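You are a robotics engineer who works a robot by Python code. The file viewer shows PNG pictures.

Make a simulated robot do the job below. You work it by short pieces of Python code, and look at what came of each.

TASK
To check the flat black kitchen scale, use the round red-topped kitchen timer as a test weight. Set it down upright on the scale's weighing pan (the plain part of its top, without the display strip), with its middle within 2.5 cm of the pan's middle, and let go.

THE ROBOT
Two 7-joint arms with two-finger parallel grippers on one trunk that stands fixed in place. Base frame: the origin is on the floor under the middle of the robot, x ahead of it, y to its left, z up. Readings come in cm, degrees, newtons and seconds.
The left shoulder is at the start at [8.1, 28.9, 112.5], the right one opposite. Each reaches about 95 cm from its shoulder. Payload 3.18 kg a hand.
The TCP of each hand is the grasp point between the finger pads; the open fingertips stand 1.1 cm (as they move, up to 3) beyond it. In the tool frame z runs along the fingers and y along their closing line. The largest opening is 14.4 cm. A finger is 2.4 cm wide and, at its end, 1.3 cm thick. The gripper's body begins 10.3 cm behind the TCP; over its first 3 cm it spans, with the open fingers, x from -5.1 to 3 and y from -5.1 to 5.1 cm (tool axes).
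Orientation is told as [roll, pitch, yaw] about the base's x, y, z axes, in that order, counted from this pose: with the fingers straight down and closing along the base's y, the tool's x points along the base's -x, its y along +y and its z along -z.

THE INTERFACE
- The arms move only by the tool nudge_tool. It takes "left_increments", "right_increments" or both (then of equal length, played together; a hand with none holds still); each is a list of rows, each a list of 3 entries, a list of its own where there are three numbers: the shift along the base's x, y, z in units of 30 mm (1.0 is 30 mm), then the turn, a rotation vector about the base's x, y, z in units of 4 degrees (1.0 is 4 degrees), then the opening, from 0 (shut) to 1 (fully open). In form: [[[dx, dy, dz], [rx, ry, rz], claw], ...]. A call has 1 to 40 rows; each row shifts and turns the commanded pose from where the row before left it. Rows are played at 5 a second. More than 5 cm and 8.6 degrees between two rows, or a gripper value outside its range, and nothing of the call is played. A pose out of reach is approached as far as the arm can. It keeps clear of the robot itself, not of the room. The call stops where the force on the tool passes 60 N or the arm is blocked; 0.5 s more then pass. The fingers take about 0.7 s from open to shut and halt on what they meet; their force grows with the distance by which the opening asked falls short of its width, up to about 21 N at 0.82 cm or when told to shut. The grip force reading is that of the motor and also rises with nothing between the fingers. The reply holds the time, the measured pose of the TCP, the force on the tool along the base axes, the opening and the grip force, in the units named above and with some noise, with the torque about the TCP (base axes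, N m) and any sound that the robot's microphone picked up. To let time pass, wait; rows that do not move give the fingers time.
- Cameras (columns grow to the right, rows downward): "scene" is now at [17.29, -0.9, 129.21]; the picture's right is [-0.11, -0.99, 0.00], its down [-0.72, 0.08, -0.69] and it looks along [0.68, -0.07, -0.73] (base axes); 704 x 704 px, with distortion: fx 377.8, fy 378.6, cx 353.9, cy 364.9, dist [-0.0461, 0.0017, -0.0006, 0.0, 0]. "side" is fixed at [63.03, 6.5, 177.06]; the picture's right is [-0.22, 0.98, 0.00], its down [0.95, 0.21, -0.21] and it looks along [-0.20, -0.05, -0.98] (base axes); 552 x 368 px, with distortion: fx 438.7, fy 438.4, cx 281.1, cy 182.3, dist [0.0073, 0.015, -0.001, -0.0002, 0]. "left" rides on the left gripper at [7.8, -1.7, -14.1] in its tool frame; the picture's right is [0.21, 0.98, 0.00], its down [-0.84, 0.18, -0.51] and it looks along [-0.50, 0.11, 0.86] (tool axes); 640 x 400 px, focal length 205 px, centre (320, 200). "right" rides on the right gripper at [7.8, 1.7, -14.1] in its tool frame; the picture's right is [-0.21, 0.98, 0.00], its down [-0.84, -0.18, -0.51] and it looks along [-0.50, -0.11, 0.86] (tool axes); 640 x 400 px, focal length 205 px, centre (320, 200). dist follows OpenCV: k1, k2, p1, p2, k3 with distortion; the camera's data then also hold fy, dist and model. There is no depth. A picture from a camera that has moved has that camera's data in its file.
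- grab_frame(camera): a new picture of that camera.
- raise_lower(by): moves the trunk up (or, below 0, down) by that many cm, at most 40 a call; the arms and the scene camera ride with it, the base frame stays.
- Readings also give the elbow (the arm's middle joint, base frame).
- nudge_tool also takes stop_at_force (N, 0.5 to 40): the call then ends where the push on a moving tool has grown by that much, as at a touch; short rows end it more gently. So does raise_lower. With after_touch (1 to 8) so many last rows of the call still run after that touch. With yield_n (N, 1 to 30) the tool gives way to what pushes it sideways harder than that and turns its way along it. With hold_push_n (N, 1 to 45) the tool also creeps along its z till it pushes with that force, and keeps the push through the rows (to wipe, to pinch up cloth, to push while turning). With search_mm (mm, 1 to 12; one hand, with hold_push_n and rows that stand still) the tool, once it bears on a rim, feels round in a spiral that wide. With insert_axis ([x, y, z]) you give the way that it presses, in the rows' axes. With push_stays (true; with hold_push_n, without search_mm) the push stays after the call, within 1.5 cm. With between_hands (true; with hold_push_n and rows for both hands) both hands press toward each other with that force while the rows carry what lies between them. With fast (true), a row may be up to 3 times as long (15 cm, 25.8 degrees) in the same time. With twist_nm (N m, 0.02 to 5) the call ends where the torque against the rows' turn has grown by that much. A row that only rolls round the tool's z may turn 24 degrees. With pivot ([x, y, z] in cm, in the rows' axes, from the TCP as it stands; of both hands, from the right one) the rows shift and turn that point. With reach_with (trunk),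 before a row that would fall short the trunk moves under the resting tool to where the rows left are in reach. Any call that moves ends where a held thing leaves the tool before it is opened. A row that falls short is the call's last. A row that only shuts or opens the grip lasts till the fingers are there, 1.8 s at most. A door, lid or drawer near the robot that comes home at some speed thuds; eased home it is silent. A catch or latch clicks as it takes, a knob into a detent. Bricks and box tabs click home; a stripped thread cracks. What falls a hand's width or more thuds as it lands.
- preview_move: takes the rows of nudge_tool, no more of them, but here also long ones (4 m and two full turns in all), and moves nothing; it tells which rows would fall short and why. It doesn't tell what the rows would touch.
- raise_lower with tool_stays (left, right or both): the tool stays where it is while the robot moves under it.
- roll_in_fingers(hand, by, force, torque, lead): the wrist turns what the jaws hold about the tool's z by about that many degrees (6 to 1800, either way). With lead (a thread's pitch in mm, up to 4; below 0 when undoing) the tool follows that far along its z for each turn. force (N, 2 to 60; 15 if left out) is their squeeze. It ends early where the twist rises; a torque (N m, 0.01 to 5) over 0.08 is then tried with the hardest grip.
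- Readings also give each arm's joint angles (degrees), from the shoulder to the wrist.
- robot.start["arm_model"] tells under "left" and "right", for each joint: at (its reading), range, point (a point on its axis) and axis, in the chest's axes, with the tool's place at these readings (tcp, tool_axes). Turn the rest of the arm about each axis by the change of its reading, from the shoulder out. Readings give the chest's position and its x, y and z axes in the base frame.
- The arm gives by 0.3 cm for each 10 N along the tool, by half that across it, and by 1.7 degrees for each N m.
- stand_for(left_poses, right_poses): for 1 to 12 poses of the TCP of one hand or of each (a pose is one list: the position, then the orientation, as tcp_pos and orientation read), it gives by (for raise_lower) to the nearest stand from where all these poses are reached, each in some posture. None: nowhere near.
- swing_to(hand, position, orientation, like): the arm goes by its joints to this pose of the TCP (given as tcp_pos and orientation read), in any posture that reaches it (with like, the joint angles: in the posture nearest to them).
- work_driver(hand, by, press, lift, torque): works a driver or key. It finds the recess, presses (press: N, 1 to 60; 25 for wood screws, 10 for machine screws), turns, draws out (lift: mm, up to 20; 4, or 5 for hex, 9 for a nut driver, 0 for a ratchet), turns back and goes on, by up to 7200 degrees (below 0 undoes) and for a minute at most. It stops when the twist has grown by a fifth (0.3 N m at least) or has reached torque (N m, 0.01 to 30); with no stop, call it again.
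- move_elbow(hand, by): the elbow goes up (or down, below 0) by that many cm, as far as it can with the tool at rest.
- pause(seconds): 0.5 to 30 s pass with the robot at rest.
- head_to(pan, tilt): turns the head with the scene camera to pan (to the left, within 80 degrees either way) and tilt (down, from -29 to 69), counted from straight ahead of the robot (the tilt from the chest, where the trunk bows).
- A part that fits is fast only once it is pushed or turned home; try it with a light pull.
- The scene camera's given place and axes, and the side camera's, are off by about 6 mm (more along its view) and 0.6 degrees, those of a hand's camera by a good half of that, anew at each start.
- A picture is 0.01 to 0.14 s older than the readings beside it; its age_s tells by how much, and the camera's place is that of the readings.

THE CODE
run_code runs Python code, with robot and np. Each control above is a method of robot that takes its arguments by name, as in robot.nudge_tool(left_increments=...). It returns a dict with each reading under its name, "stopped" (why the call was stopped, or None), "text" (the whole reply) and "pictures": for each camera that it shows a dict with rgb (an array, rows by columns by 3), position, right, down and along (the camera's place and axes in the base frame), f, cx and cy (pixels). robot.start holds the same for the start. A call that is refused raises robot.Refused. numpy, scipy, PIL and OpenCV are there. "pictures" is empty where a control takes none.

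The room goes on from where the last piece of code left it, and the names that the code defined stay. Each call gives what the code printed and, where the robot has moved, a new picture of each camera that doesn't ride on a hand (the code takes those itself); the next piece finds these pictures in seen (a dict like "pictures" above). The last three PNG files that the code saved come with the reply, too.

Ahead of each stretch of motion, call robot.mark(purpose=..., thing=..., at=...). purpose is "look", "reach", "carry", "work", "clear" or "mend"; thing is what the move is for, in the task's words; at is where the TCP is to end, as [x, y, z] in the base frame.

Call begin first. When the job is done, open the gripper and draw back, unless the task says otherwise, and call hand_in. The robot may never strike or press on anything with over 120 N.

Request:
begin()

```text
The code runs in /workdir/runs/start0.
time: 0.0
left_tcp_pos: [39.09, 14.91, 118.75]
left_orientation: [0.0, 0.0, 0.0]
left_contact_force: [0.3, 0.7, 0.1]
left_moment: [-0.04, 0.01, 0.0]
left_width: 14.39
left_finger_force: 0.0
left_joint angles: [135.9, 33.0, -80.0, 107.9, -100.0, 135.4, -146.7]
left_elbow: [33.49, 46.26, 132.43]
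right_tcp_pos: [38.63, -16.14, 114.14]
right_orientation: [0.0, 0.0, 0.1]
right_contact_force: [0.3, 0.2, -0.5]
right_moment: [0.02, 0.0, -0.04]
right_width: 14.34
right_finger_force: 0.1
right_joint angles: [131.7, 36.9, -80.6, 116.0, -98.8, 129.1, -140.6]
right_elbow: [33.63, -48.23, 129.81]
trunk travel left (down, up): [-20.8, 16.2]
chest position: [6.26, -0.11, 112.79]
chest axes: [[0.9886, -0.0002, -0.1505], [0.0002, 1.0, 0.0], [0.1505, 0.0, 0.9886]]
head pan, tilt: [-6.2, 46.7]
at 0 s; pictures: scene, side
```

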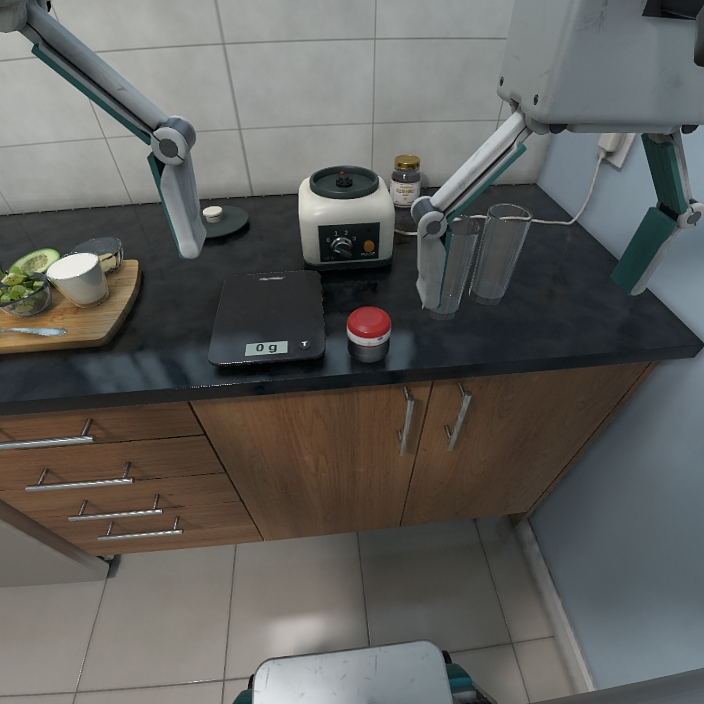

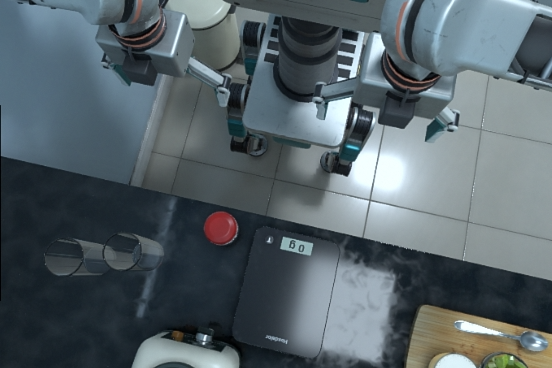

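```python
import cv2, json
from PIL import Image
print(robot.start.keys())
P=robot.start['pictures']
for k,v in P.items():
    print(k,{a:(b if a!='rgb' else b.shape) for a,b in v.items()})
def crop(img,x0,y0,x1,y1,s,name):
    c=Image.fromarray(img[y0:y1,x0:x1]).resize(((x1-x0)*s,(y1-y0)*s),Image.BICUBIC); c.save(name)
crop(P['scene']['rgb'],195,255,405,385,6,'a.png')
crop(P['side']['rgb'],190,195,360,368,6,'b.png')
r=robot.grab_frame(camera='right'); print(r.keys())
R0=r['pictures']['right']; print({a:(b if a!='rgb' else b.shape) for a,b in R0.items()})
L0=robot.grab_frame(camera='left')['pictures']['left']
Image.fromarray(np.vstack([R0['rgb'],L0['rgb']])).resize((1280,1600),Image.BICUBIC).save('c.png')
print(robot.start['arm_model'])
```

```text
dict_keys(['stopped', 'text', 'time', 'left_tcp_pos', 'left_orientation', 'left_contact_force', 'left_moment', 'left_width', 'left_finger_force', 'left_joint angles', 'left_elbow', 'right_tcp_pos', 'right_orientation', 'right_contact_force', 'right_moment', 'right_width', 'right_finger_force', 'right_joint angles', 'right_elbow', 'trunk travel left (down, up)', 'chest position', 'chest axes', 'head pan, tilt', 'pictures', 'arm_model'])
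scene {'position': array([ 17.29,  -0.9 , 129.21]), 'right': array([-0.1074, -0.9942,  0.    ]), 'down': array([-0.7231,  0.0781, -0.6863]), 'along': array([ 0.6823, -0.0737, -0.7273]), 'f': 377.8, 'cx': 353.9, 'cy': 364.9, 'fy': 378.6, 'dist': array([-0.0461,  0.0017, -0.0006,  0.    ,  0.    ]), 'model': 'radial', 'age_s': 0.024, 'rgb': (704, 704, 3)}
right {'position': array([ 30.84, -14.43, 128.29]), 'right': array([ 0.2096,  0.9778, -0.0013]), 'down': array([ 0.8429, -0.18  ,  0.507 ]), 'along': array([ 0.4955, -0.1073, -0.8619]), 'f': 205.0, 'cx': 320.0, 'cy': 200.0, 'age_s': 0.022, 'rgb': (400, 640, 3)}
left {'position': array([ 31.19,  13.07, 132.97]), 'right': array([-2.088e-01,  9.779e-01, -3.000e-04]), 'down': array([0.8434, 0.1803, 0.5061]), 'along': array([ 0.495 ,  0.1054, -0.8625]), 'f': 205.0, 'cx': 320.0, 'cy': 200.0, 'age_s': 0.038, 'rgb': (400, 640, 3)}
side {'position': array([ 63.03,   6.5 , 177.06]), 'right': array([-0.2195,  0.9756,  0.    ]), 'down': array([ 0.9547,  0.2148, -0.2061]), 'along': array([-0.2011, -0.0452, -0.9785]), 'f': 438.7, 'cx': 281.1, 'cy': 182.3, 'fy': 438.4, 'dist': array([ 0.0073,  0.015 , -0.001 , -0.0002,  0.    ]), 'model': 'radial', 'age_s': 0.098, 'rgb': (368, 552, 3)}
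dict_keys(['stopped', 'text', 'taken', 'pictures'])
{'position': array([ 30.84, -14.43, 128.29]), 'right': array([ 0.2096,  0.9778, -0.0013]), 'down': array([ 0.8429, -0.18  ,  0.507 ]), 'along': array([ 0.4955, -0.1073, -0.8619]), 'f': 205.0, 'cx': 320.0, 'cy': 200.0, 'age_s': 0.022, 'rgb': (400, 640, 3)}
{'left': {'at': [135.86, 32.97, -79.98, 107.86, -99.99, 135.44, -146.71], 'range': [[-66.0, 170.0], [-23.0, 147.0], [-147.0, 147.0], [2.0, 144.0], [-164.0, 164.0], [-164.0, 164.0], [-172.0, 172.0]], 'point': [[2.0, 21.56, 0.0], [2.0, 28.86, 0.0], [8.38, 34.8, 6.57], [24.04, 46.08, 23.5], [26.64, 36.66, 28.96], [27.95, 14.88, 35.74], [28.77, 14.88, 30.31]], 'axis': [[0.0, -1.0, 0.0], [-0.7177, 0.0, 0.6964], [-0.5842, -0.5443, -0.6021], [0.7726, -0.1459, -0.6179], [-0.0573, 0.9532, -0.2967], [0.3944, 0.7244, 0.5654], [-0.1503, 0.0007, 0.9886]], 'slides': [False, False, False, False, False, False, False], 'tcp': [31.72, 14.87, 10.93], 'tool_axes': [[-0.9886, -0.0005, -0.1503], [-0.0004, 1.0, -0.0007], [0.1503, -0.0007, -0.9886]]}, 'right': {'at': [131.73, 36.86, -80.57, 115.97, -98.78, 129.06, -140.61], 'range': [[-66.0, 170.0], [-23.0, 147.0], [-147.0, 147.0], [2.0, 144.0], [-164.0, 164.0], [-164.0, 164.0], [-172.0, 172.0]], 'point': [[2.0, -21.56, 0.0], [2.0, -28.86, 0.0], [8.52, -35.41, 5.81], [24.78, -48.23, 21.0], [27.32, -38.38, 25.68], [28.18, -16.16, 30.96], [29.0, -16.16, 25.52]], 'axis': [[0.0, -1.0, 0.0], [0.6656, 0.0, -0.7463], [0.5971, -0.5999, 0.5325], [-0.7299, -0.131, 0.6709], [0.0377, 0.9723, 0.2309], [-0.4688, 0.6694, -0.5763], [0.1491, 0.0004, -0.9888]], 'slides': [False, False, False, False, False, False, False], 'tcp': [31.92, -16.16, 6.14], 'tool_axes': [[-0.9888, 0.0001, -0.1491], [0.0, 1.0, 0.0004], [0.1491, 0.0004, -0.9888]]}}
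at 0 s; pictures: a.png, b.png, c.png
```

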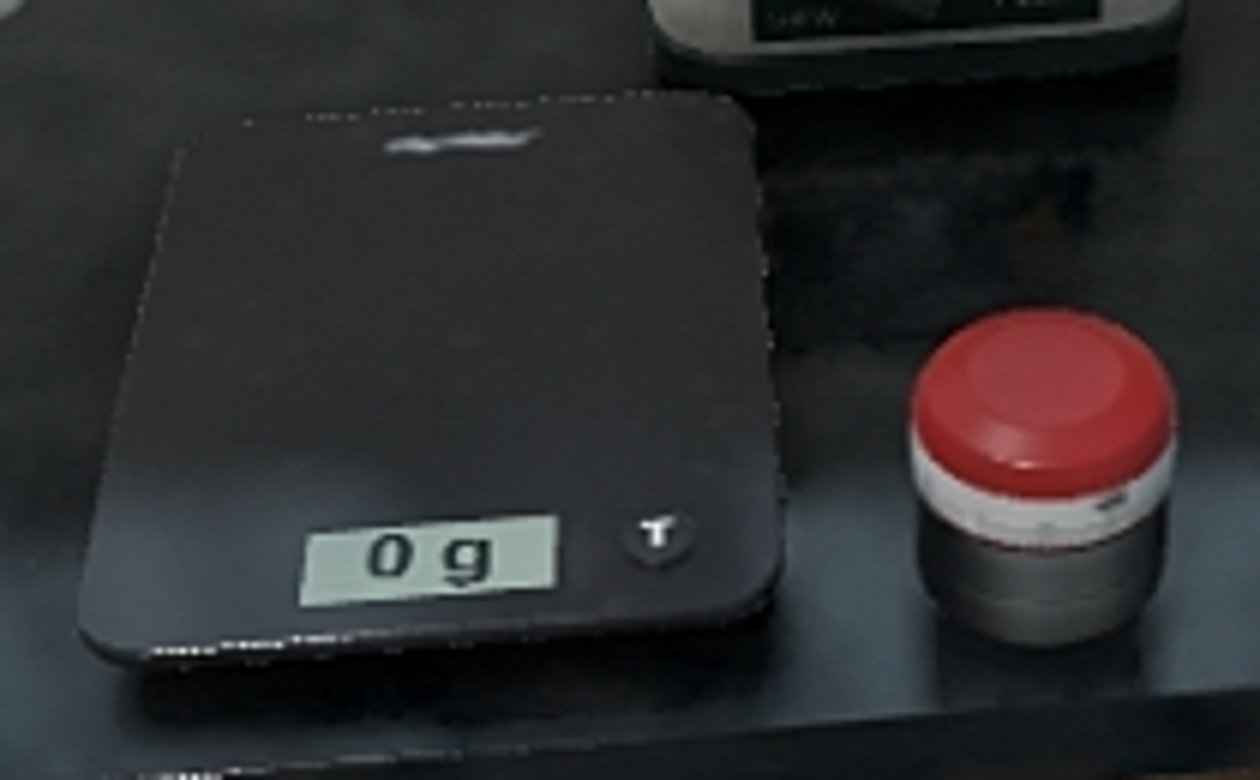

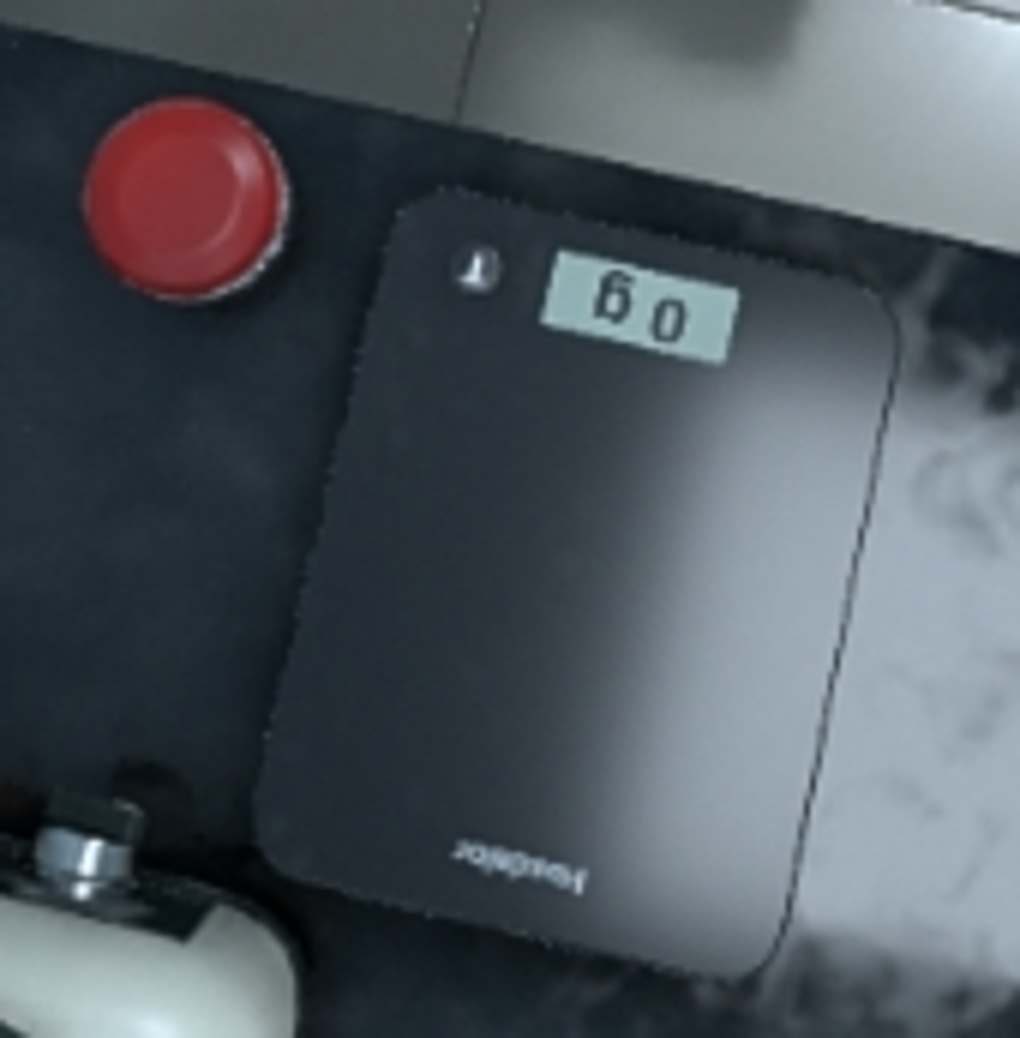

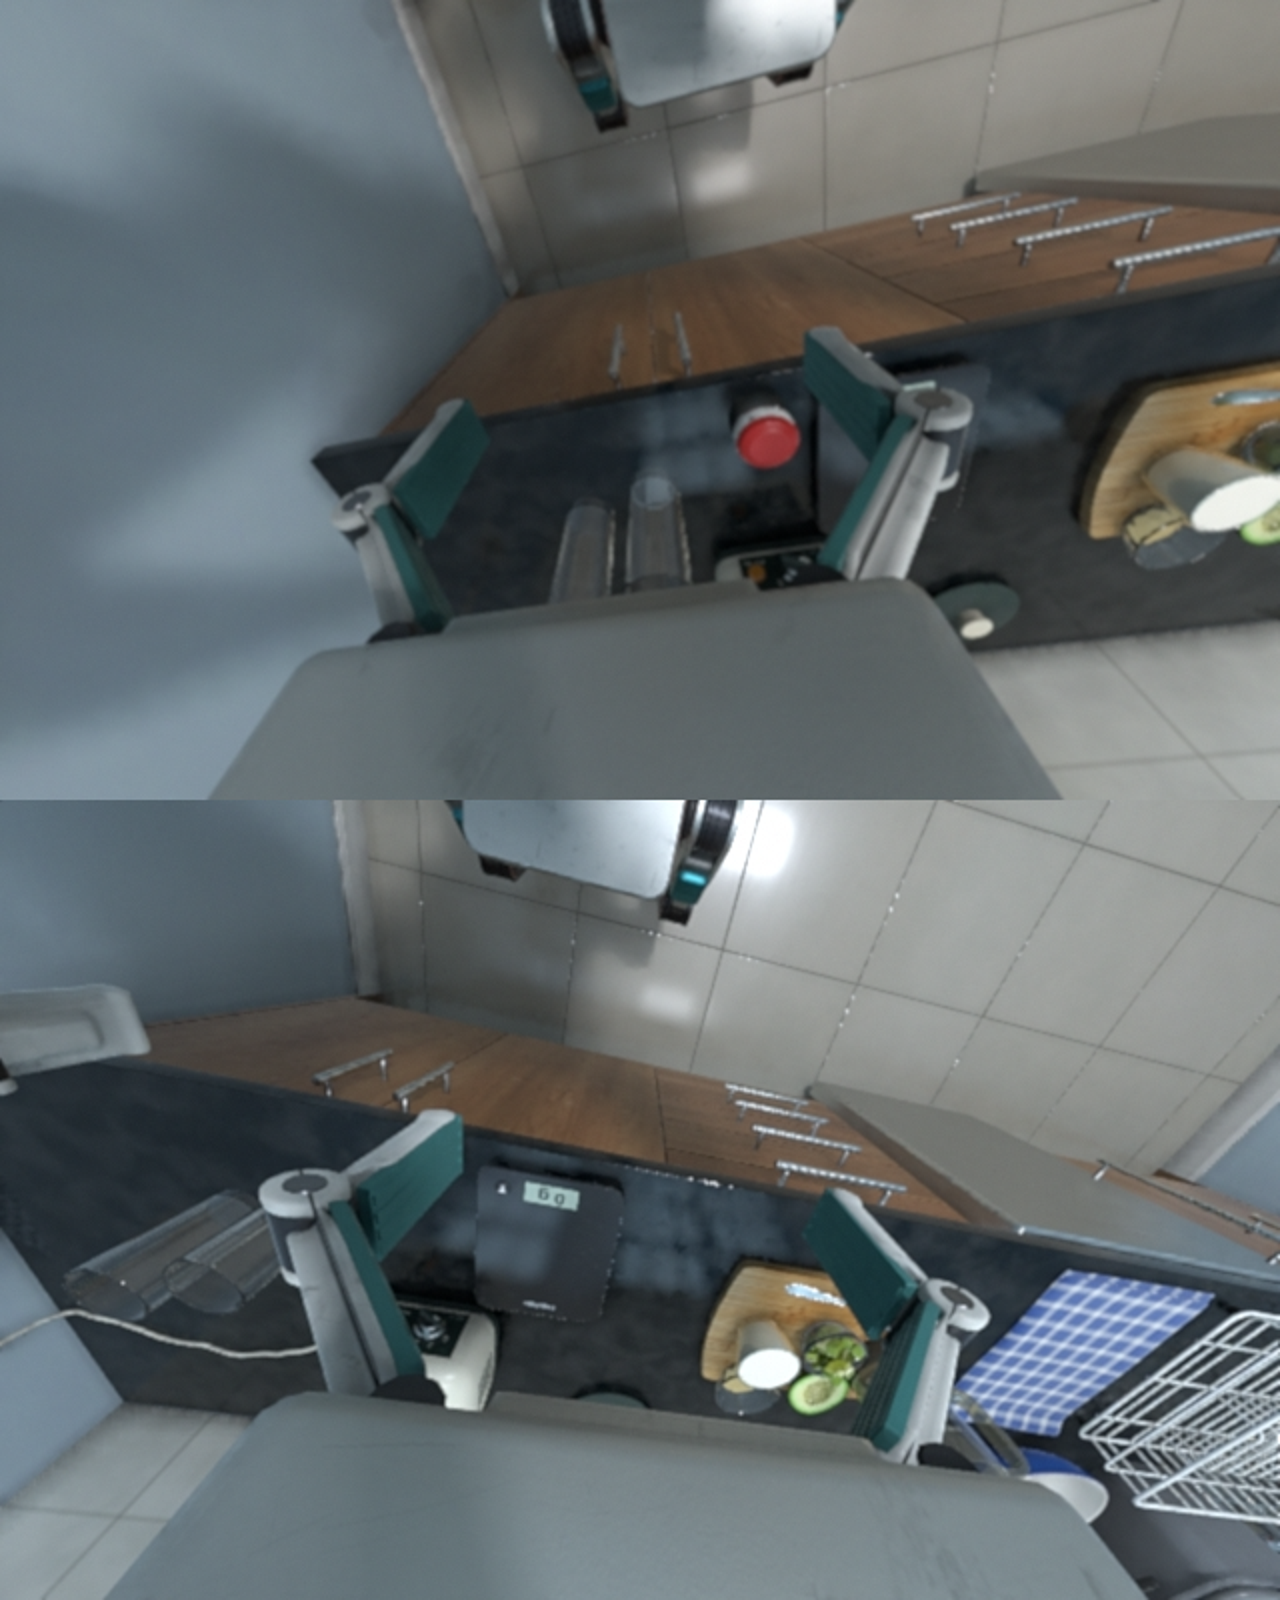

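```python
def ray(c,u,v):
    K=np.array([[c['f'],0,c['cx']],[0,c.get('fy',c['f']),c['cy']],[0,0,1.]])
    d=np.array(c.get('dist',np.zeros(5)),float)
    x,y=cv2.undistortPoints(np.array([[[u,v]]],float),K,d)[0,0]
    r=x*c['right']+y*c['down']+c['along']; return np.array(c['position']),r/np.linalg.norm(r)
def proj(c,p):
    p=np.atleast_2d(p)-c['position']
    q=np.stack([p@c['right'],p@c['down'],p@c['along']],1)
    K=np.array([[c['f'],0,c['cx']],[0,c.get('fy',c['f']),c['cy']],[0,0,1.]])
    return cv2.projectPoints(q,np.zeros(3),np.zeros(3),K,np.array(c.get('dist',np.zeros(5)),float))[0][:,0]
def tri(rs):
    A=np.zeros((3,3));b=np.zeros(3)
    for o,d in rs:
        M=np.eye(3)-np.outer(d,d);A+=M;b+=M@o
    p=np.linalg.solve(A,b)
    return p.round(2),[round(float(np.linalg.norm(np.cross(p-o,d))),2) for o,d in rs]
def onz(r,z):
    o,d=r; return (o+d*(z-o[2])/d[2]).round(2)
S,D=P['scene'],P['side']
sa=lambda u,v: ray(S,195+(u+.5)/6-.5,255+(v+.5)/6-.5)
sb=lambda u,v: ray(D,190+(u+.5)/6-.5,195+(v+.5)/6-.5)
sr=lambda u,v: ray(R0,(u+.5)/2-.5,(v+.5)/2-.5)
sl=lambda u,v: ray(L0,(u+.5)/2-.5,(v-800+.5)/2-.5)
print('timer top',tri([sa(1045,370),sb(178,197)]),tri([sa(1045,370),sb(178,197),sr(769,443)]))
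print('T',tri([sa(657,532),sb(477,270)]),tri([sa(657,532),sb(477,270),sl(502,1188)]))
for n,a,b,l in [('nearL',(300,606),(741,290),(580,1191)),('nearR',(556,586),(557,250),(526,1183)),('farL',(310,535),(724,366),(576,1211)),('farR',(557,515),(541,323),(523,1203))]:
    print(n,tri([sa(*a),sb(*b)]),tri([sa(*a),sb(*b),sl(*l)]))
print('logo',tri([sa(462,141),sb(520,866)]),tri([sa(462,141),sb(520,866),sl(539,1305)]))
crop(R0['rgb'],345,175,425,255,10,'a.png')
crop(L0['rgb'],220,165,330,275,8,'b.png')
g=(255*(P['scene']['rgb']/255.)**0.55).astype(np.uint8)
crop(g,300,285,420,385,9,'c.png')
```

```text
timer top (array([57.19, -6.89, 96.08]), [0.37, 0.37]) (array([57.17, -7.  , 95.8 ]), [0.4, 0.44, 0.28])
T (array([57.12,  2.38, 92.01]), [0.41, 0.41]) (array([56.95,  2.32, 91.81]), [0.47, 0.47, 0.4])
nearL (array([55.91, 10.8 , 91.64]), [0.43, 0.43]) (array([55.77, 10.88, 91.33]), [0.6, 0.35, 0.42])
nearR (array([55.92,  4.77, 91.65]), [0.38, 0.38]) (array([55.81,  4.79, 91.46]), [0.46, 0.37, 0.28])
farL (array([58.39, 10.78, 91.59]), [0.42, 0.42]) (array([58.33, 10.84, 91.41]), [0.5, 0.36, 0.23])
farR (array([58.31,  4.78, 91.71]), [0.39, 0.39]) (array([58.26,  4.75, 91.65]), [0.38, 0.41, 0.13])
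logo (array([74.63,  7.78, 91.75]), [0.4, 0.4]) (array([74.62,  7.83, 91.5 ]), [0.5, 0.35, 0.26])
at 0 s; pictures: a.png, b.png, c.png
```

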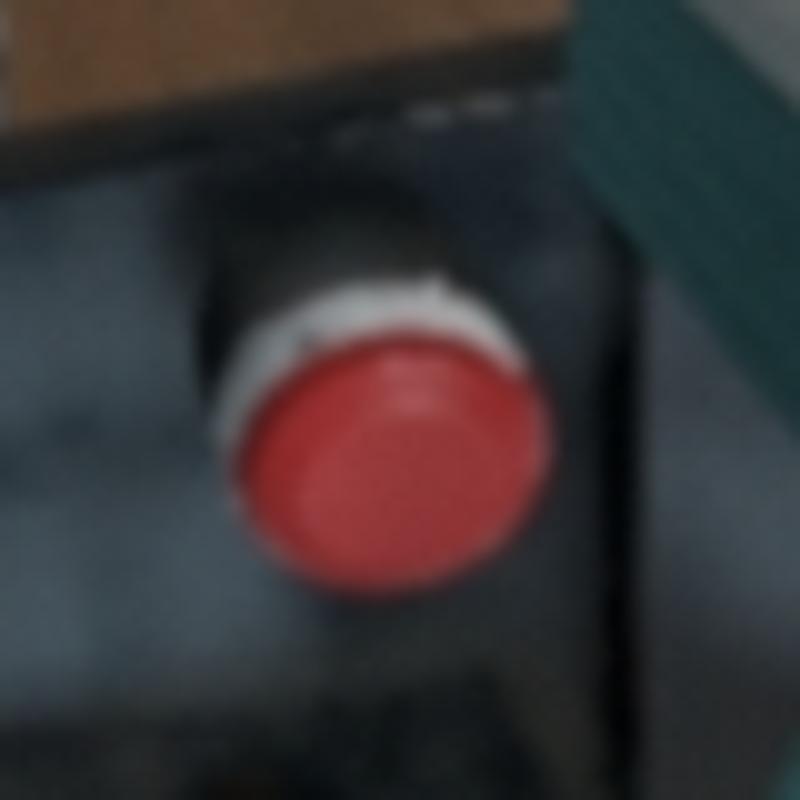

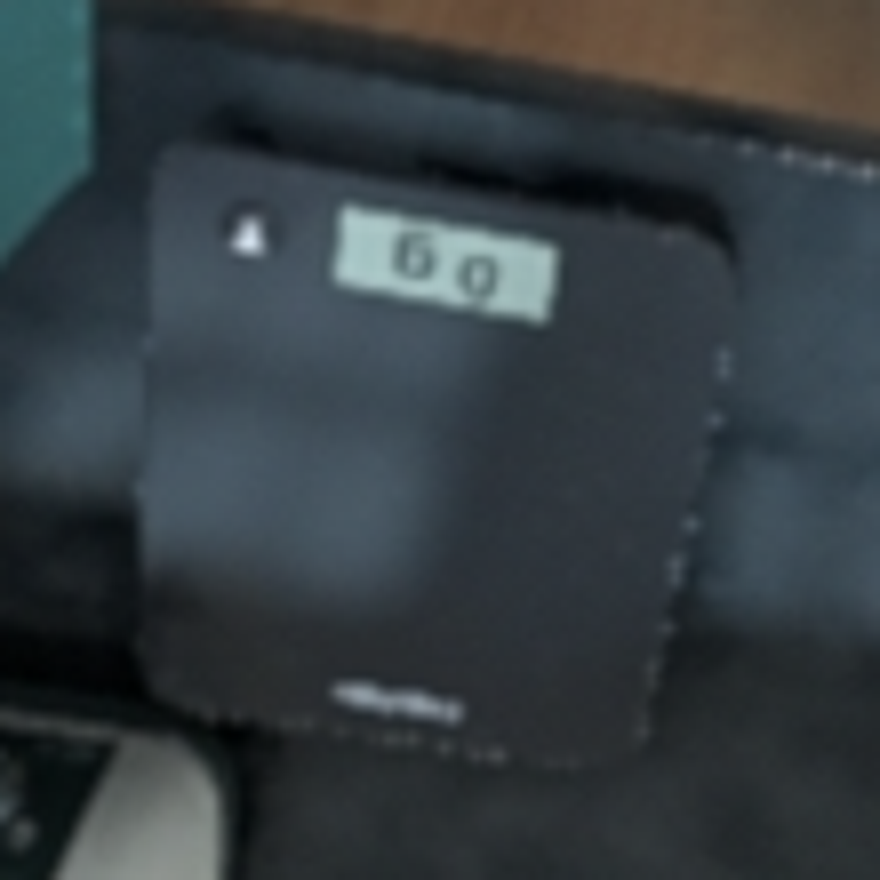

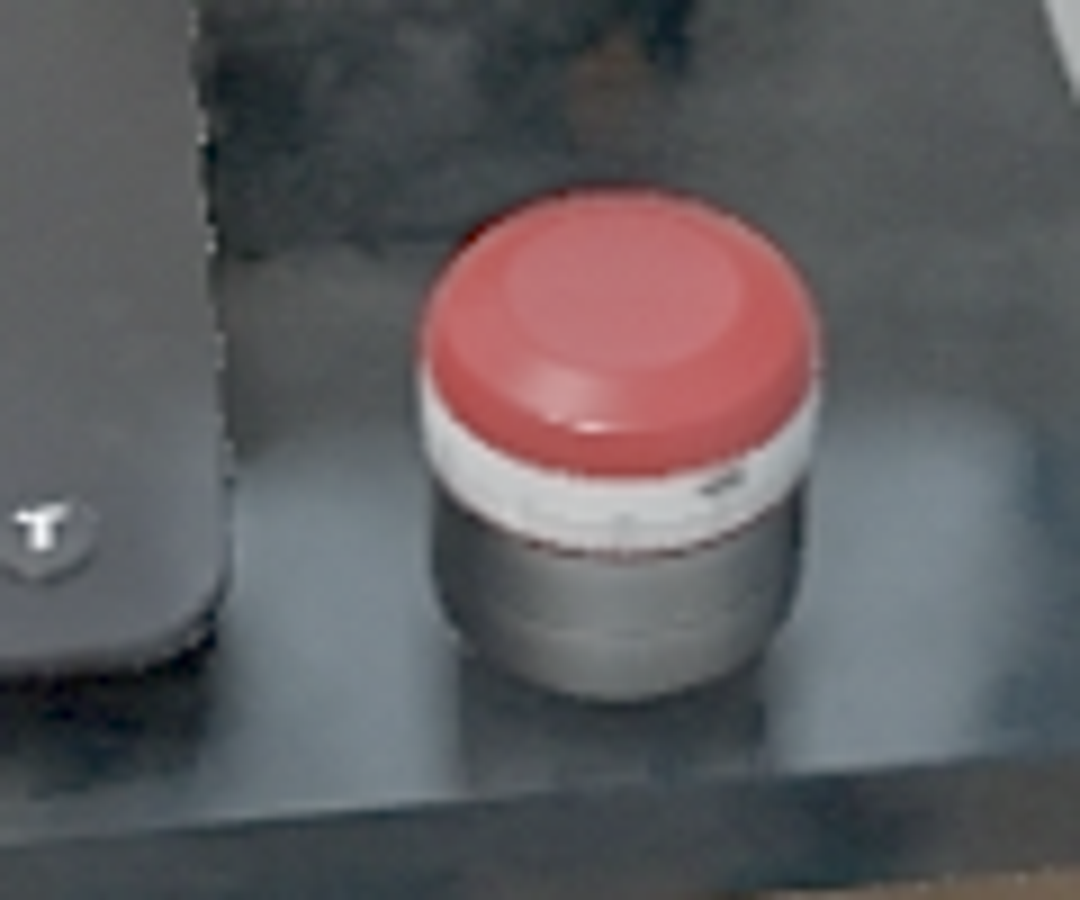

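```python
zs=91.65
for n,p in [('near',(650,228)),('far',(500,935)),('right',(322,520)),('left',(848,620)),('near2',(800,264)),('far2',(350,902)),('r2',(270,740)),('l2',(890,400))]:
    print(n,onz(sb(*p),zs))
for n,p in [('near',(430,638)),('far',(460,106)),('right',(772,350)),('left',(128,370))]:
    print('scene',n,onz(sa(*p),zs))
print('timer sides',onz(sa(910,420),94.6),onz(sa(1178,420),94.6),onz(sb(83,200),94.6),onz(sb(291,200),94.2),onz(sb(186,96),94.6),onz(sb(186,303),94.2))
sc=lambda u,v: ray(S,300+(u+.5)/9-.5,285+(v+.5)/9-.5)
for z in (89.5,90,90.5): print(z,'base front',onz(sc(618,702),z), 'counter edge',onz(sc(618,784),z),onz(sb(300,85),z))
# heights on near side of timer
c=np.array([57.17,-7.1])
for n,v,rr in [('chamfer',430,2.85),('red/white',480,3.05),('white bottom',558,3.05),('base line',640,2.95),('bottom',702,2.8)]:
    o,d=sc(620,v); dh=np.linalg.norm(d[:2]); t=(np.linalg.norm(c-o[:2])-rr)/dh; print(n,(o+t*d).round(2))
print('body', onz(sc(432,540),92),onz(sc(803,540),92))
# glasses, blender
print('glass1 top',tri([ray(S,460,226),ray(D,122,251)]),'base',onz(ray(S,441,309),90))
print('glass2 top',tri([ray(S,509,213),ray(D,63,257)]),'base',onz(ray(S,486,295),90))
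print('blender knob',tri([ray(S,342,247),ray(D,204,338)]))
```

```text
near [54.51  7.94 91.65]
far [76.68  8.03 91.65]
right [65.81 -0.24 91.65]
left [65.16 16.61 91.65]
near2 [54.58 12.91 91.65]
far2 [76.76  3.32 91.65]
r2 [72.66 -0.23 91.65]
l2 [58.19 16.58 91.65]
scene near [54.58  7.27 91.65]
scene far [76.71  7.55 91.65]
scene right [64.19 -1.12 91.65]
scene left [65.24 15.68 91.65]
timer sides [57.58 -4.17 94.6 ] [ 56.91 -10.4   94.6 ] [57.84 -9.63 94.6 ] [56.38 -3.32 94.2 ] [53.95 -7.29 94.6 ] [60.23 -5.75 94.2 ]
89.5 base front [54.78 -7.04 89.5 ] counter edge [53.01 -6.81 89.5 ] [52.19 -4.51 89.5 ]
90 base front [54.31 -6.97 90.  ] counter edge [52.56 -6.73 90.  ] [52.25 -4.44 90.  ]
90.5 base front [53.84 -6.89 90.5 ] counter edge [52.11 -6.66 90.5 ] [52.31 -4.38 90.5 ]
chamfer [54.33 -6.84 95.78]
red/white [54.12 -6.83 94.97]
white bottom [54.12 -6.88 93.37]
base line [54.21 -6.94 91.51]
bottom [54.35 -7.01 89.96]
body [56.25 -4.2  92.  ] [ 55.62 -10.05  92.  ]
glass1 top (array([ 64.92, -20.25, 104.58]), [0.56, 0.56]) base [ 65.2  -20.66  90.  ]
glass2 top (array([ 67.96, -28.88, 104.79]), [0.27, 0.27]) base [ 68.21 -29.56  90.  ]
blender knob (array([76.68, -4.8 , 95.76]), [0.45, 0.45])
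at 0 s; pictures: none, as the robot has not moved
```

```python
st=robot.start
for h in ('left','right'):
    p=np.array(st[h+'_tcp_pos']); rows=[]
    for w in ([57.1,-7,103],[57.1,-7,94.6],[57.1,-7,100],[68,7.8,100],[68,7.8,96.3],[68,7.8,108]):
        w=np.array(w); rows.append([list((w-p)/3),[0,0,0],0.62]); p=w
    r=robot.preview_move(**{h+'_increments':rows}); print(h,r['text'])
```

```text
left left hand would fall short: row 6 (row 6: joint 7 at its end (1 is at the shoulder); short by 4.5 cm and 0.0 degrees; another posture of the arm reaches the last pose; with reach_with the robot looks for a place from which the rows are in reach)
right right hand would fall short: row 4, 5, 6 (row 4: the arm would meet the robot's body; short by 4.3 cm and 0.0 degrees; no clear posture reaches the last pose from here; it does with the tool turned by [21.0, -21.0, 0.0] degrees about the base axes; with reach_with the robot looks for a place from which the rows are in reach)
at 0 s; pictures: scene, side
```

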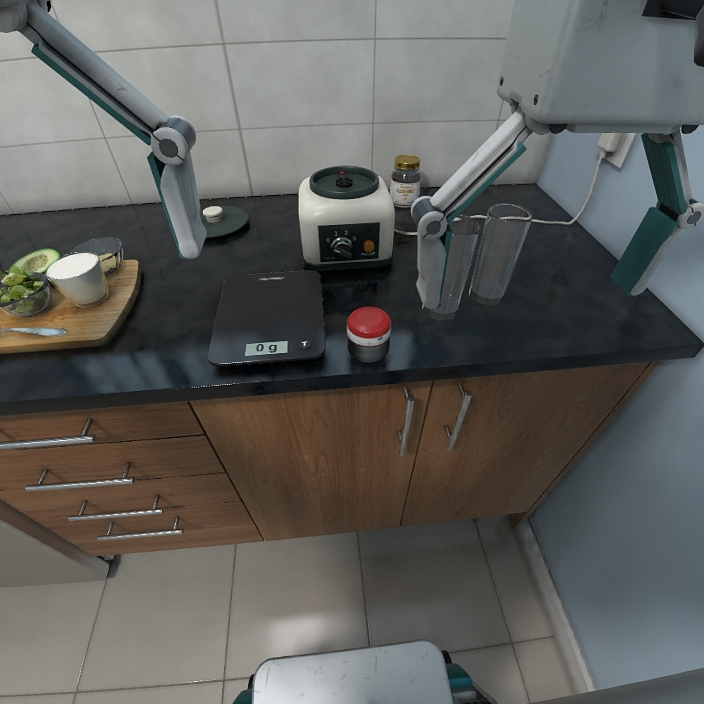

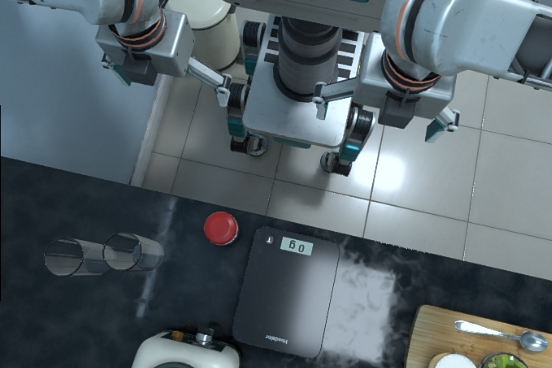

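```python
for yaw in (-30,-20,-10,0,15):
  for tail in ([[68,7.8,108]],[[68,7.8,102.5],[58,12,111]]):
    p=np.array(st['left_tcp_pos']); rows=[]
    for i,w in enumerate([[57.1,-7,103],[57.1,-7,94.6],[57.1,-7,100],[68,7.8,100],[68,7.8,96.3]]+tail):
        w=np.array(w); rows.append([list((w-p)/3),[0,0,yaw/4 if i==0 else 0],0.62]); p=w
    r=robot.preview_move(left_increments=rows); print(yaw,len(tail),r['text'])
```

```text
-30 1 left hand would fall short: row 1, 2, 3, 4, 5, 6 (row 1: joint 7 at its end (1 is at the shoulder); short by 2.5 cm and 3.0 degrees; another posture of the arm reaches the last pose; with reach_with the robot looks for a place from which the rows are in reach)
-30 2 left hand would fall short: row 1, 2, 3, 4, 5, 6, 7 (row 1: joint 7 at its end (1 is at the shoulder); short by 2.5 cm and 3.0 degrees; another posture of the arm reaches the last pose; with reach_with the robot looks for a place from which the rows are in reach)
-20 1 left hand would fall short: row 4, 5, 6 (row 4: joint 7 at its end (1 is at the shoulder); short by 10.4 cm and 1.0 degrees; another posture of the arm reaches the last pose; with reach_with the robot looks for a place from which the rows are in reach)
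-20 2 left hand would fall short: row 4, 5, 6, 7 (row 4: joint 7 at its end (1 is at the shoulder); short by 10.4 cm and 1.0 degrees; another posture of the arm reaches the last pose; with reach_with the robot looks for a place from which the rows are in reach)
-10 1 left hand would fall short: row 4, 5, 6 (row 4: joint 7 at its end (1 is at the shoulder); short by 3.6 cm and 0.0 degrees; another posture of the arm reaches the last pose; with reach_with the robot looks for a place from which the rows are in reach)
-10 2 left hand would fall short: row 4, 5, 6, 7 (row 4: joint 7 at its end (1 is at the shoulder); short by 3.6 cm and 0.0 degrees; another posture of the arm reaches the last pose; with reach_with the robot looks for a place from which the rows are in reach)
0 1 left hand would fall short: row 6 (row 6: joint 7 at its end (1 is at the shoulder); short by 4.5 cm and 0.0 degrees; another posture of the arm reaches the last pose; with reach_with the robot looks for a place from which the rows are in reach)
0 2 every row is in reach
15 1 every row is in reach
15 2 every row is in reach
at 0 s; pictures: scene, side
```

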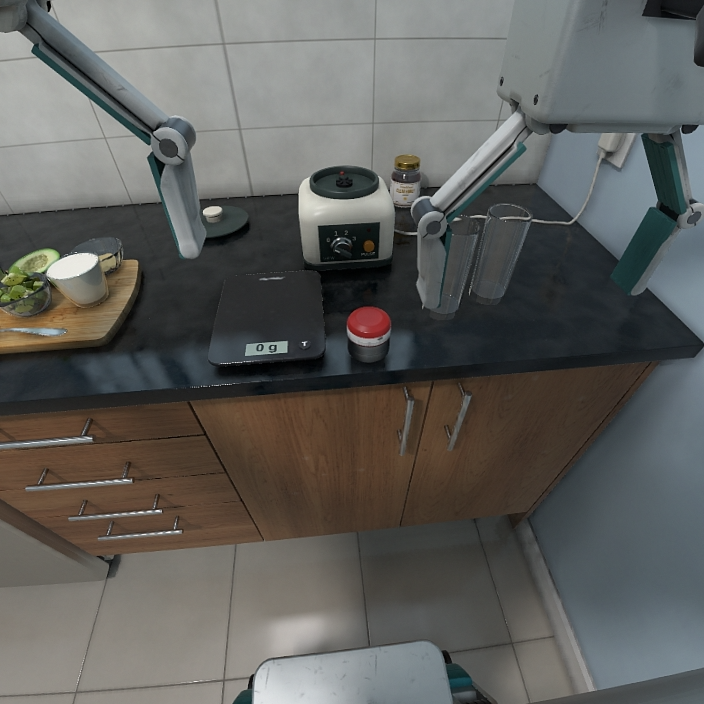

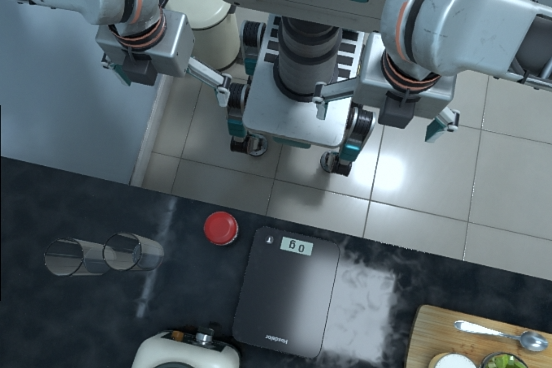

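```python
from math import comb
def bez(pts,n,ease=True):
    pts=np.array(pts,float);k=len(pts)-1
    t=np.linspace(0,1,400)
    C=sum(comb(k,i)*((1-t)**(k-i)*t**i)[:,None]*pts[i] for i in range(k+1))
    s=np.r_[0,np.cumsum(np.linalg.norm(np.diff(C,axis=0),axis=1))];s/=s[-1]
    u=np.linspace(0,1,n+1)
    if ease: u=(1-np.cos(np.pi*u))/2
    return np.stack([np.interp(u,s,C[:,j]) for j in range(3)],1),u
def mk(pts,n,g0,g1,yaw=0):
    C,u=bez(pts,n)
    return [[[float(a) for a in (C[i+1]-C[i])/3],[0,0,float(yaw*(u[i+1]-u[i])/4)],float(g0+(g1-g0)*u[i+1])] for i in range(n)]
p0=np.array(st['left_tcp_pos']); pre=np.array([57.1,-7.0,102.5])
rows=mk([p0,[52,5,114],[57.1,-7,109],pre],14,1.0,0.64,10)
print(robot.preview_move(left_increments=rows)['text'])
robot.mark(purpose='reach',thing='round red-topped kitchen timer',at=[57.1,-7.0,94.6])
r=robot.nudge_tool(left_increments=rows); print(r['text'])
L1=robot.grab_frame(camera='left')['pictures']['left']
Image.fromarray(L1['rgb']).resize((1280,800),Image.BICUBIC).save('a.png')
```

```text
every row is in reach
time: 3.5
left_tcp_pos: [57.2, -7.15, 102.45]
left_orientation: [0.1, -0.2, 9.8]
left_contact_force: [0.0, 0.7, -0.2]
left_moment: [-0.01, -0.01, 0.03]
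left_width: 9.2
left_finger_force: 0.0
left_joint angles: [116.5, -4.4, -91.7, 64.0, -111.9, 117.0, -140.5]
left_elbow: [42.66, 22.85, 123.49]
right_tcp_pos: [38.63, -16.14, 114.14]
right_orientation: [0.0, 0.0, 0.1]
right_contact_force: [0.2, 0.1, -0.1]
right_moment: [0.0, -0.01, -0.04]
right_width: 14.34
right_finger_force: 0.1
right_joint angles: [131.4, 36.9, -80.7, 116.1, -98.8, 128.8, -140.5]
right_elbow: [33.68, -48.21, 129.72]
left joints allow a turn about the tool's z of: [30.0, -330.0]
trunk travel left (down, up): [-20.8, 16.2]
chest position: [6.02, -0.08, 112.98]
chest axes: [[0.9891, 0.0, -0.147], [0.0, 1.0, 0.0], [0.147, 0.0, 0.9891]]
head pan, tilt: [-6.2, 46.7]
at 3 s; pictures: scene, side, a.png
```

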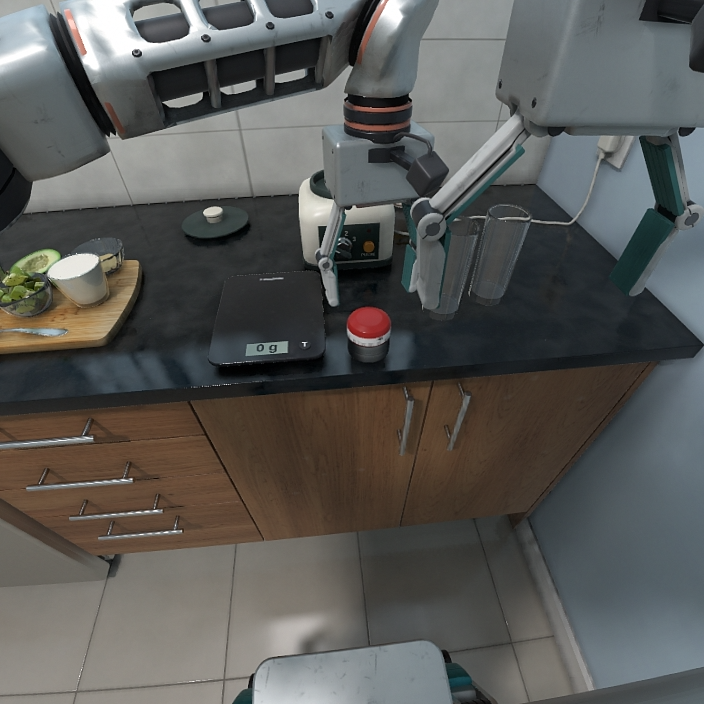

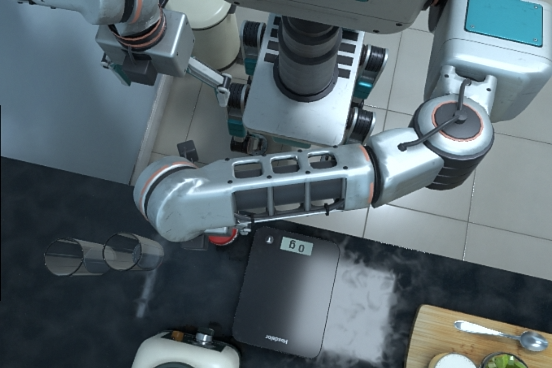

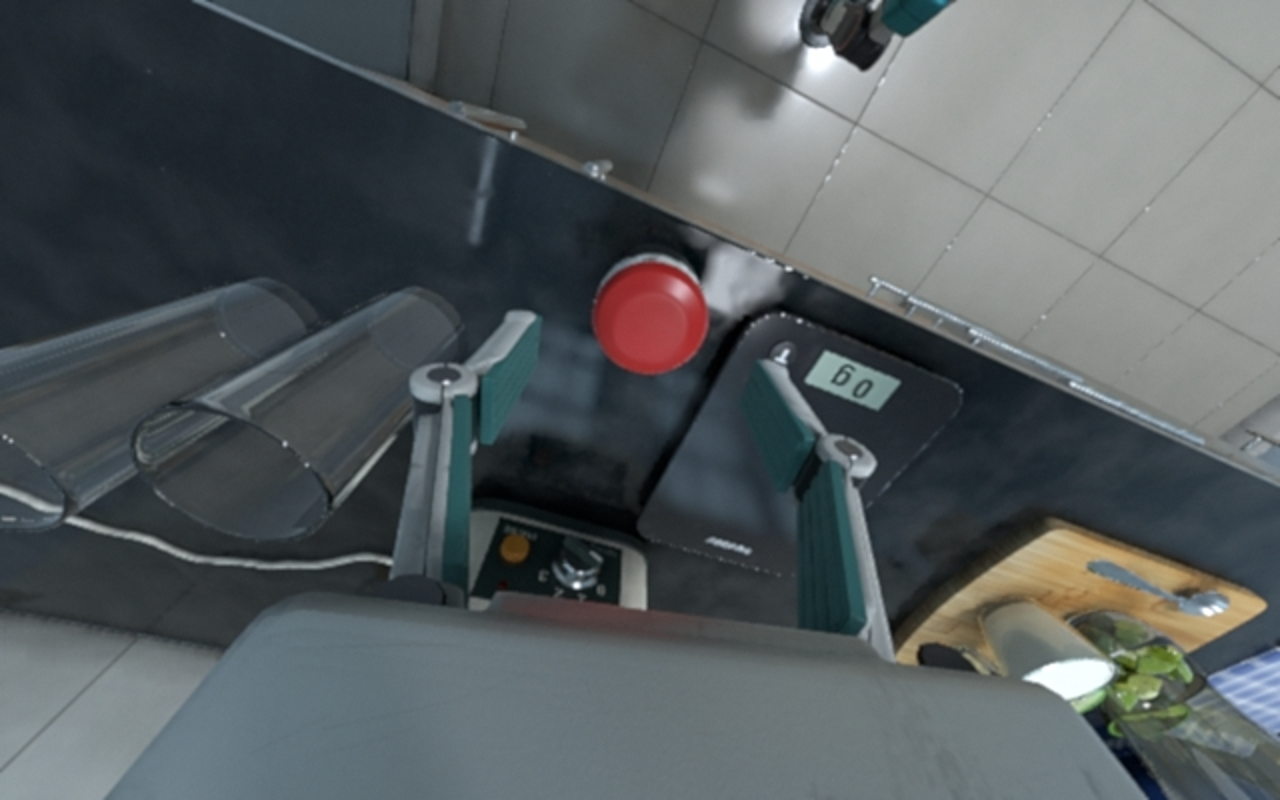

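```python
s1=lambda u,v: ray(L1,(u+.5)/2-.5,(v+.5)/2-.5)
print('top',onz(s1(651,321),96.1),tri([s1(651,321),sa(1045,370),ray(R0,345+39.5-.5,175+49.0-.5),sb(178,197)]))
for n,a,b,l,m in [('nearL',(300,606),(741,290),(580,1191),(901,380)),('nearR',(556,586),(557,250),(526,1183),(824,350)),('farL',(310,535),(724,366),(576,1211),(879,411)),('farR',(557,515),(541,323),(523,1203),(804,382)),('logo',(462,141),(520,866),(539,1305),(729,546))]:
    print(n,tri([sa(*a),sb(*b),sl(*l),s1(*m)]),tri([sl(*l),s1(*m)]),onz(s1(*m),91.7))
S1=seen['scene']
print('left tip',tri([s1(762,362),ray(S1,334,303)]), tri([s1(771,360),ray(S1,333,306)]))
im=cv2.resize(L1['rgb'],None,fx=6,fy=6,interpolation=cv2.INTER_CUBIC)
a=np.linspace(0,2*np.pi,40)
for rr,z in ((3.1,95),(1.8,96.1),(3.1,93.4)):
    for q in proj(L1,np.stack([57.1+rr*np.cos(a),-7+rr*np.sin(a),z+0*a],1)):
        cv2.circle(im,tuple(int(x) for x in (q+.5)*6),2,(0,255,0),-1)
Image.fromarray(im[650:1450,1400:2600]).save('a.png')
crop(S1['rgb'],290,230,450,380,6,'b.png')
```

```text
top [56.25 -6.8  96.1 ] (array([56.9 , -6.97, 96.11]), [0.65, 0.34, 0.43, 0.55])
nearL (array([55.44, 10.93, 91.84]), [0.68, 0.48, 0.39, 0.42]) (array([55.03, 11.08, 92.  ]), [0.1, 0.1]) [55.19 11.41 91.7 ]
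nearR (array([55.53,  4.87, 91.84]), [0.55, 0.45, 0.23, 0.38]) (array([55.16,  4.96, 92.07]), [0.03, 0.03]) [55.27  5.21 91.7 ]
farL (array([57.95, 10.9 , 91.98]), [0.65, 0.45, 0.22, 0.48]) (array([57.51, 10.99, 92.38]), [0.06, 0.06]) [57.79 11.63 91.7 ]
farR (array([57.97,  4.85, 92.02]), [0.5, 0.44, 0.1, 0.39]) (array([57.56,  4.87, 92.46]), [0.02, 0.02]) [57.79  5.33 91.7 ]
logo (array([74.35,  7.94, 91.79]), [0.6, 0.32, 0.28, 0.37]) (array([73.79,  8.01, 92.12]), [0.12, 0.12]) [74.38  8.39 91.7 ]
left tip (array([ 54.68,  -2.47, 100.76]), [0.01, 0.01]) (array([ 54.43,  -2.22, 100.62]), [0.12, 0.12])
at 3 s; pictures: a.png, b.png
```

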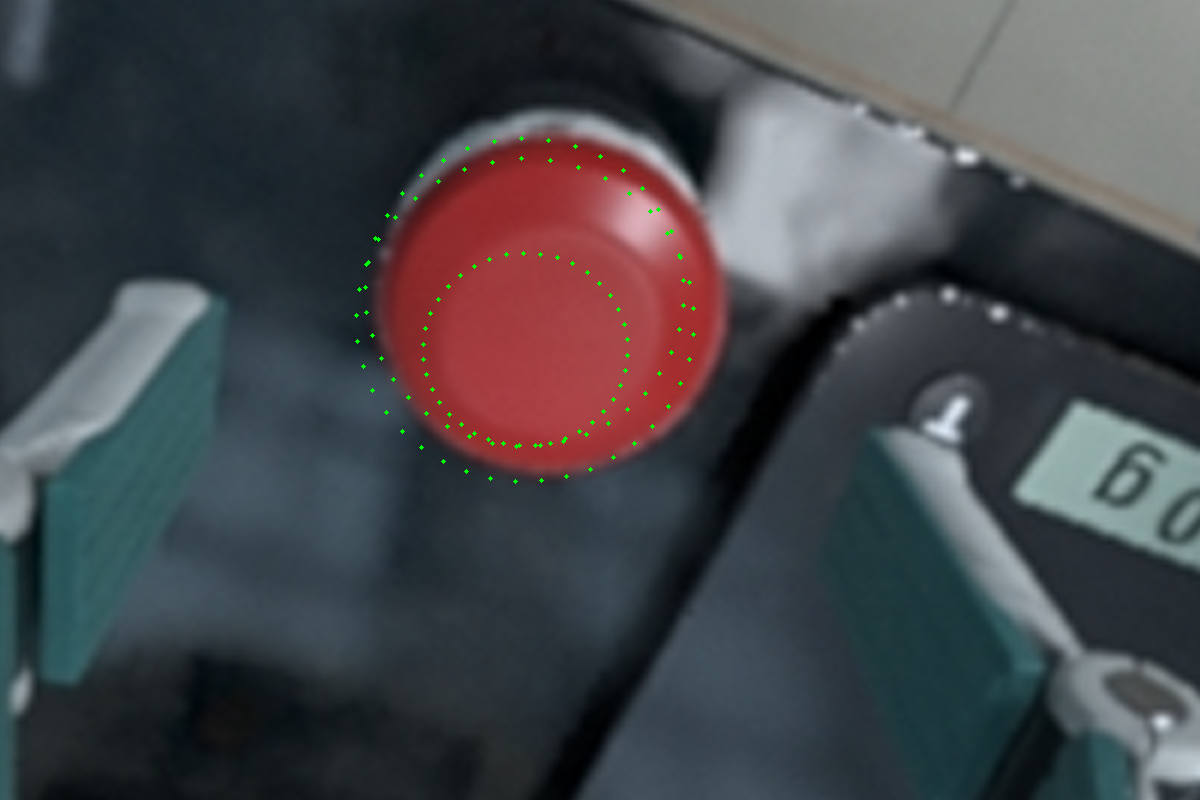

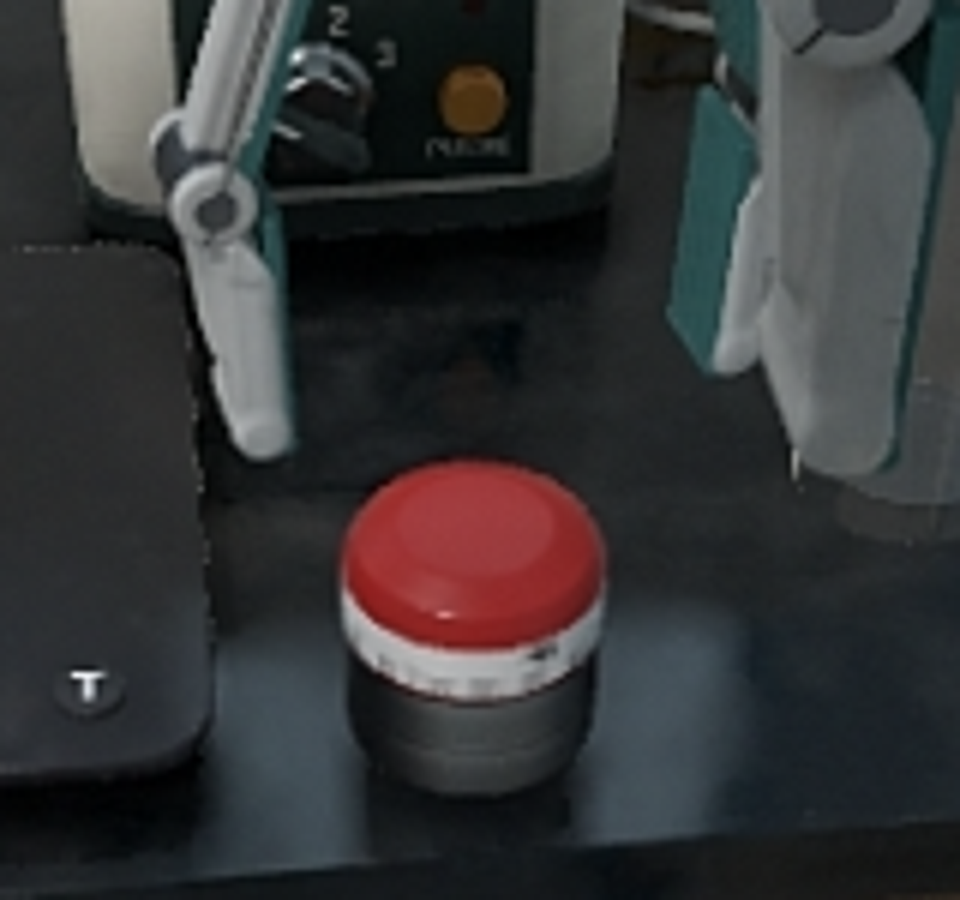

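```python
g=np.array([56.8,-6.9,94.7])
robot.mark(purpose='reach',thing='round red-topped kitchen timer',at=[float(x) for x in g])
rows=mk([pre,g],7,0.64,0.6)
r=robot.nudge_tool(left_increments=rows)
keys=['time','stopped','left_tcp_pos','left_orientation','left_contact_force','left_moment','left_width','left_finger_force']
print({k:r[k] for k in keys})
if r['stopped'] is None and np.linalg.norm(r['left_contact_force'])<3:
    Z=[0,0,0]
    r=robot.nudge_tool(left_increments=[[Z,Z,0.48],[Z,Z,0.34],[Z,Z,0.34]])
    print(r['text'])
L2=robot.grab_frame(camera='left')['pictures']['left']
Image.fromarray(L2['rgb']).resize((1280,800),Image.BICUBIC).save('a.png')
S2=robot.grab_frame(camera='scene')['pictures']['scene']
crop(S2['rgb'],290,230,450,380,6,'b.png')
```

```text
{'time': 5.4, 'stopped': None, 'left_tcp_pos': [56.92, -6.79, 94.68], 'left_orientation': [-0.2, 0.0, 9.8], 'left_contact_force': [0.7, -1.8, -0.2], 'left_moment': [-0.05, -0.01, -0.01], 'left_width': 8.6, 'left_finger_force': 0.1}
time: 7.0
left_tcp_pos: [56.91, -6.77, 94.69]
left_orientation: [-0.1, 0.0, 9.9]
left_contact_force: [-0.2, 0.1, 0.1]
left_mean force: [-0.01, 0.12, -0.02]
left_moment: [0.03, 0.02, 0.03]
left_width: 4.85
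left_finger_force: 0.7
left_joint angles: [108.6, -2.2, -92.1, 70.4, -115.7, 110.6, -133.4]
left_elbow: [43.84, 24.48, 118.88]
right_tcp_pos: [38.63, -16.14, 114.14]
right_orientation: [0.0, 0.0, 0.1]
right_contact_force: [0.0, 0.0, 0.1]
right_mean force: [0.14, 0.06, 0.08]
right_moment: [0.0, -0.01, 0.0]
right_width: 14.34
right_finger_force: 0.0
right_joint angles: [131.7, 36.9, -80.6, 116.0, -98.8, 129.0, -140.6]
right_elbow: [33.81, -48.12, 129.72]
left joints allow a turn about the tool's z of: [40.0, -320.0]
trunk travel left (down, up): [-20.8, 16.2]
chest position: [6.18, 0.0, 112.72]
chest axes: [[0.9887, 0.0, -0.15], [0.0, 1.0, 0.0], [0.15, 0.0, 0.9887]]
head pan, tilt: [-6.2, 46.7]
at 7 s; pictures: scene, side, a.png, b.png
```

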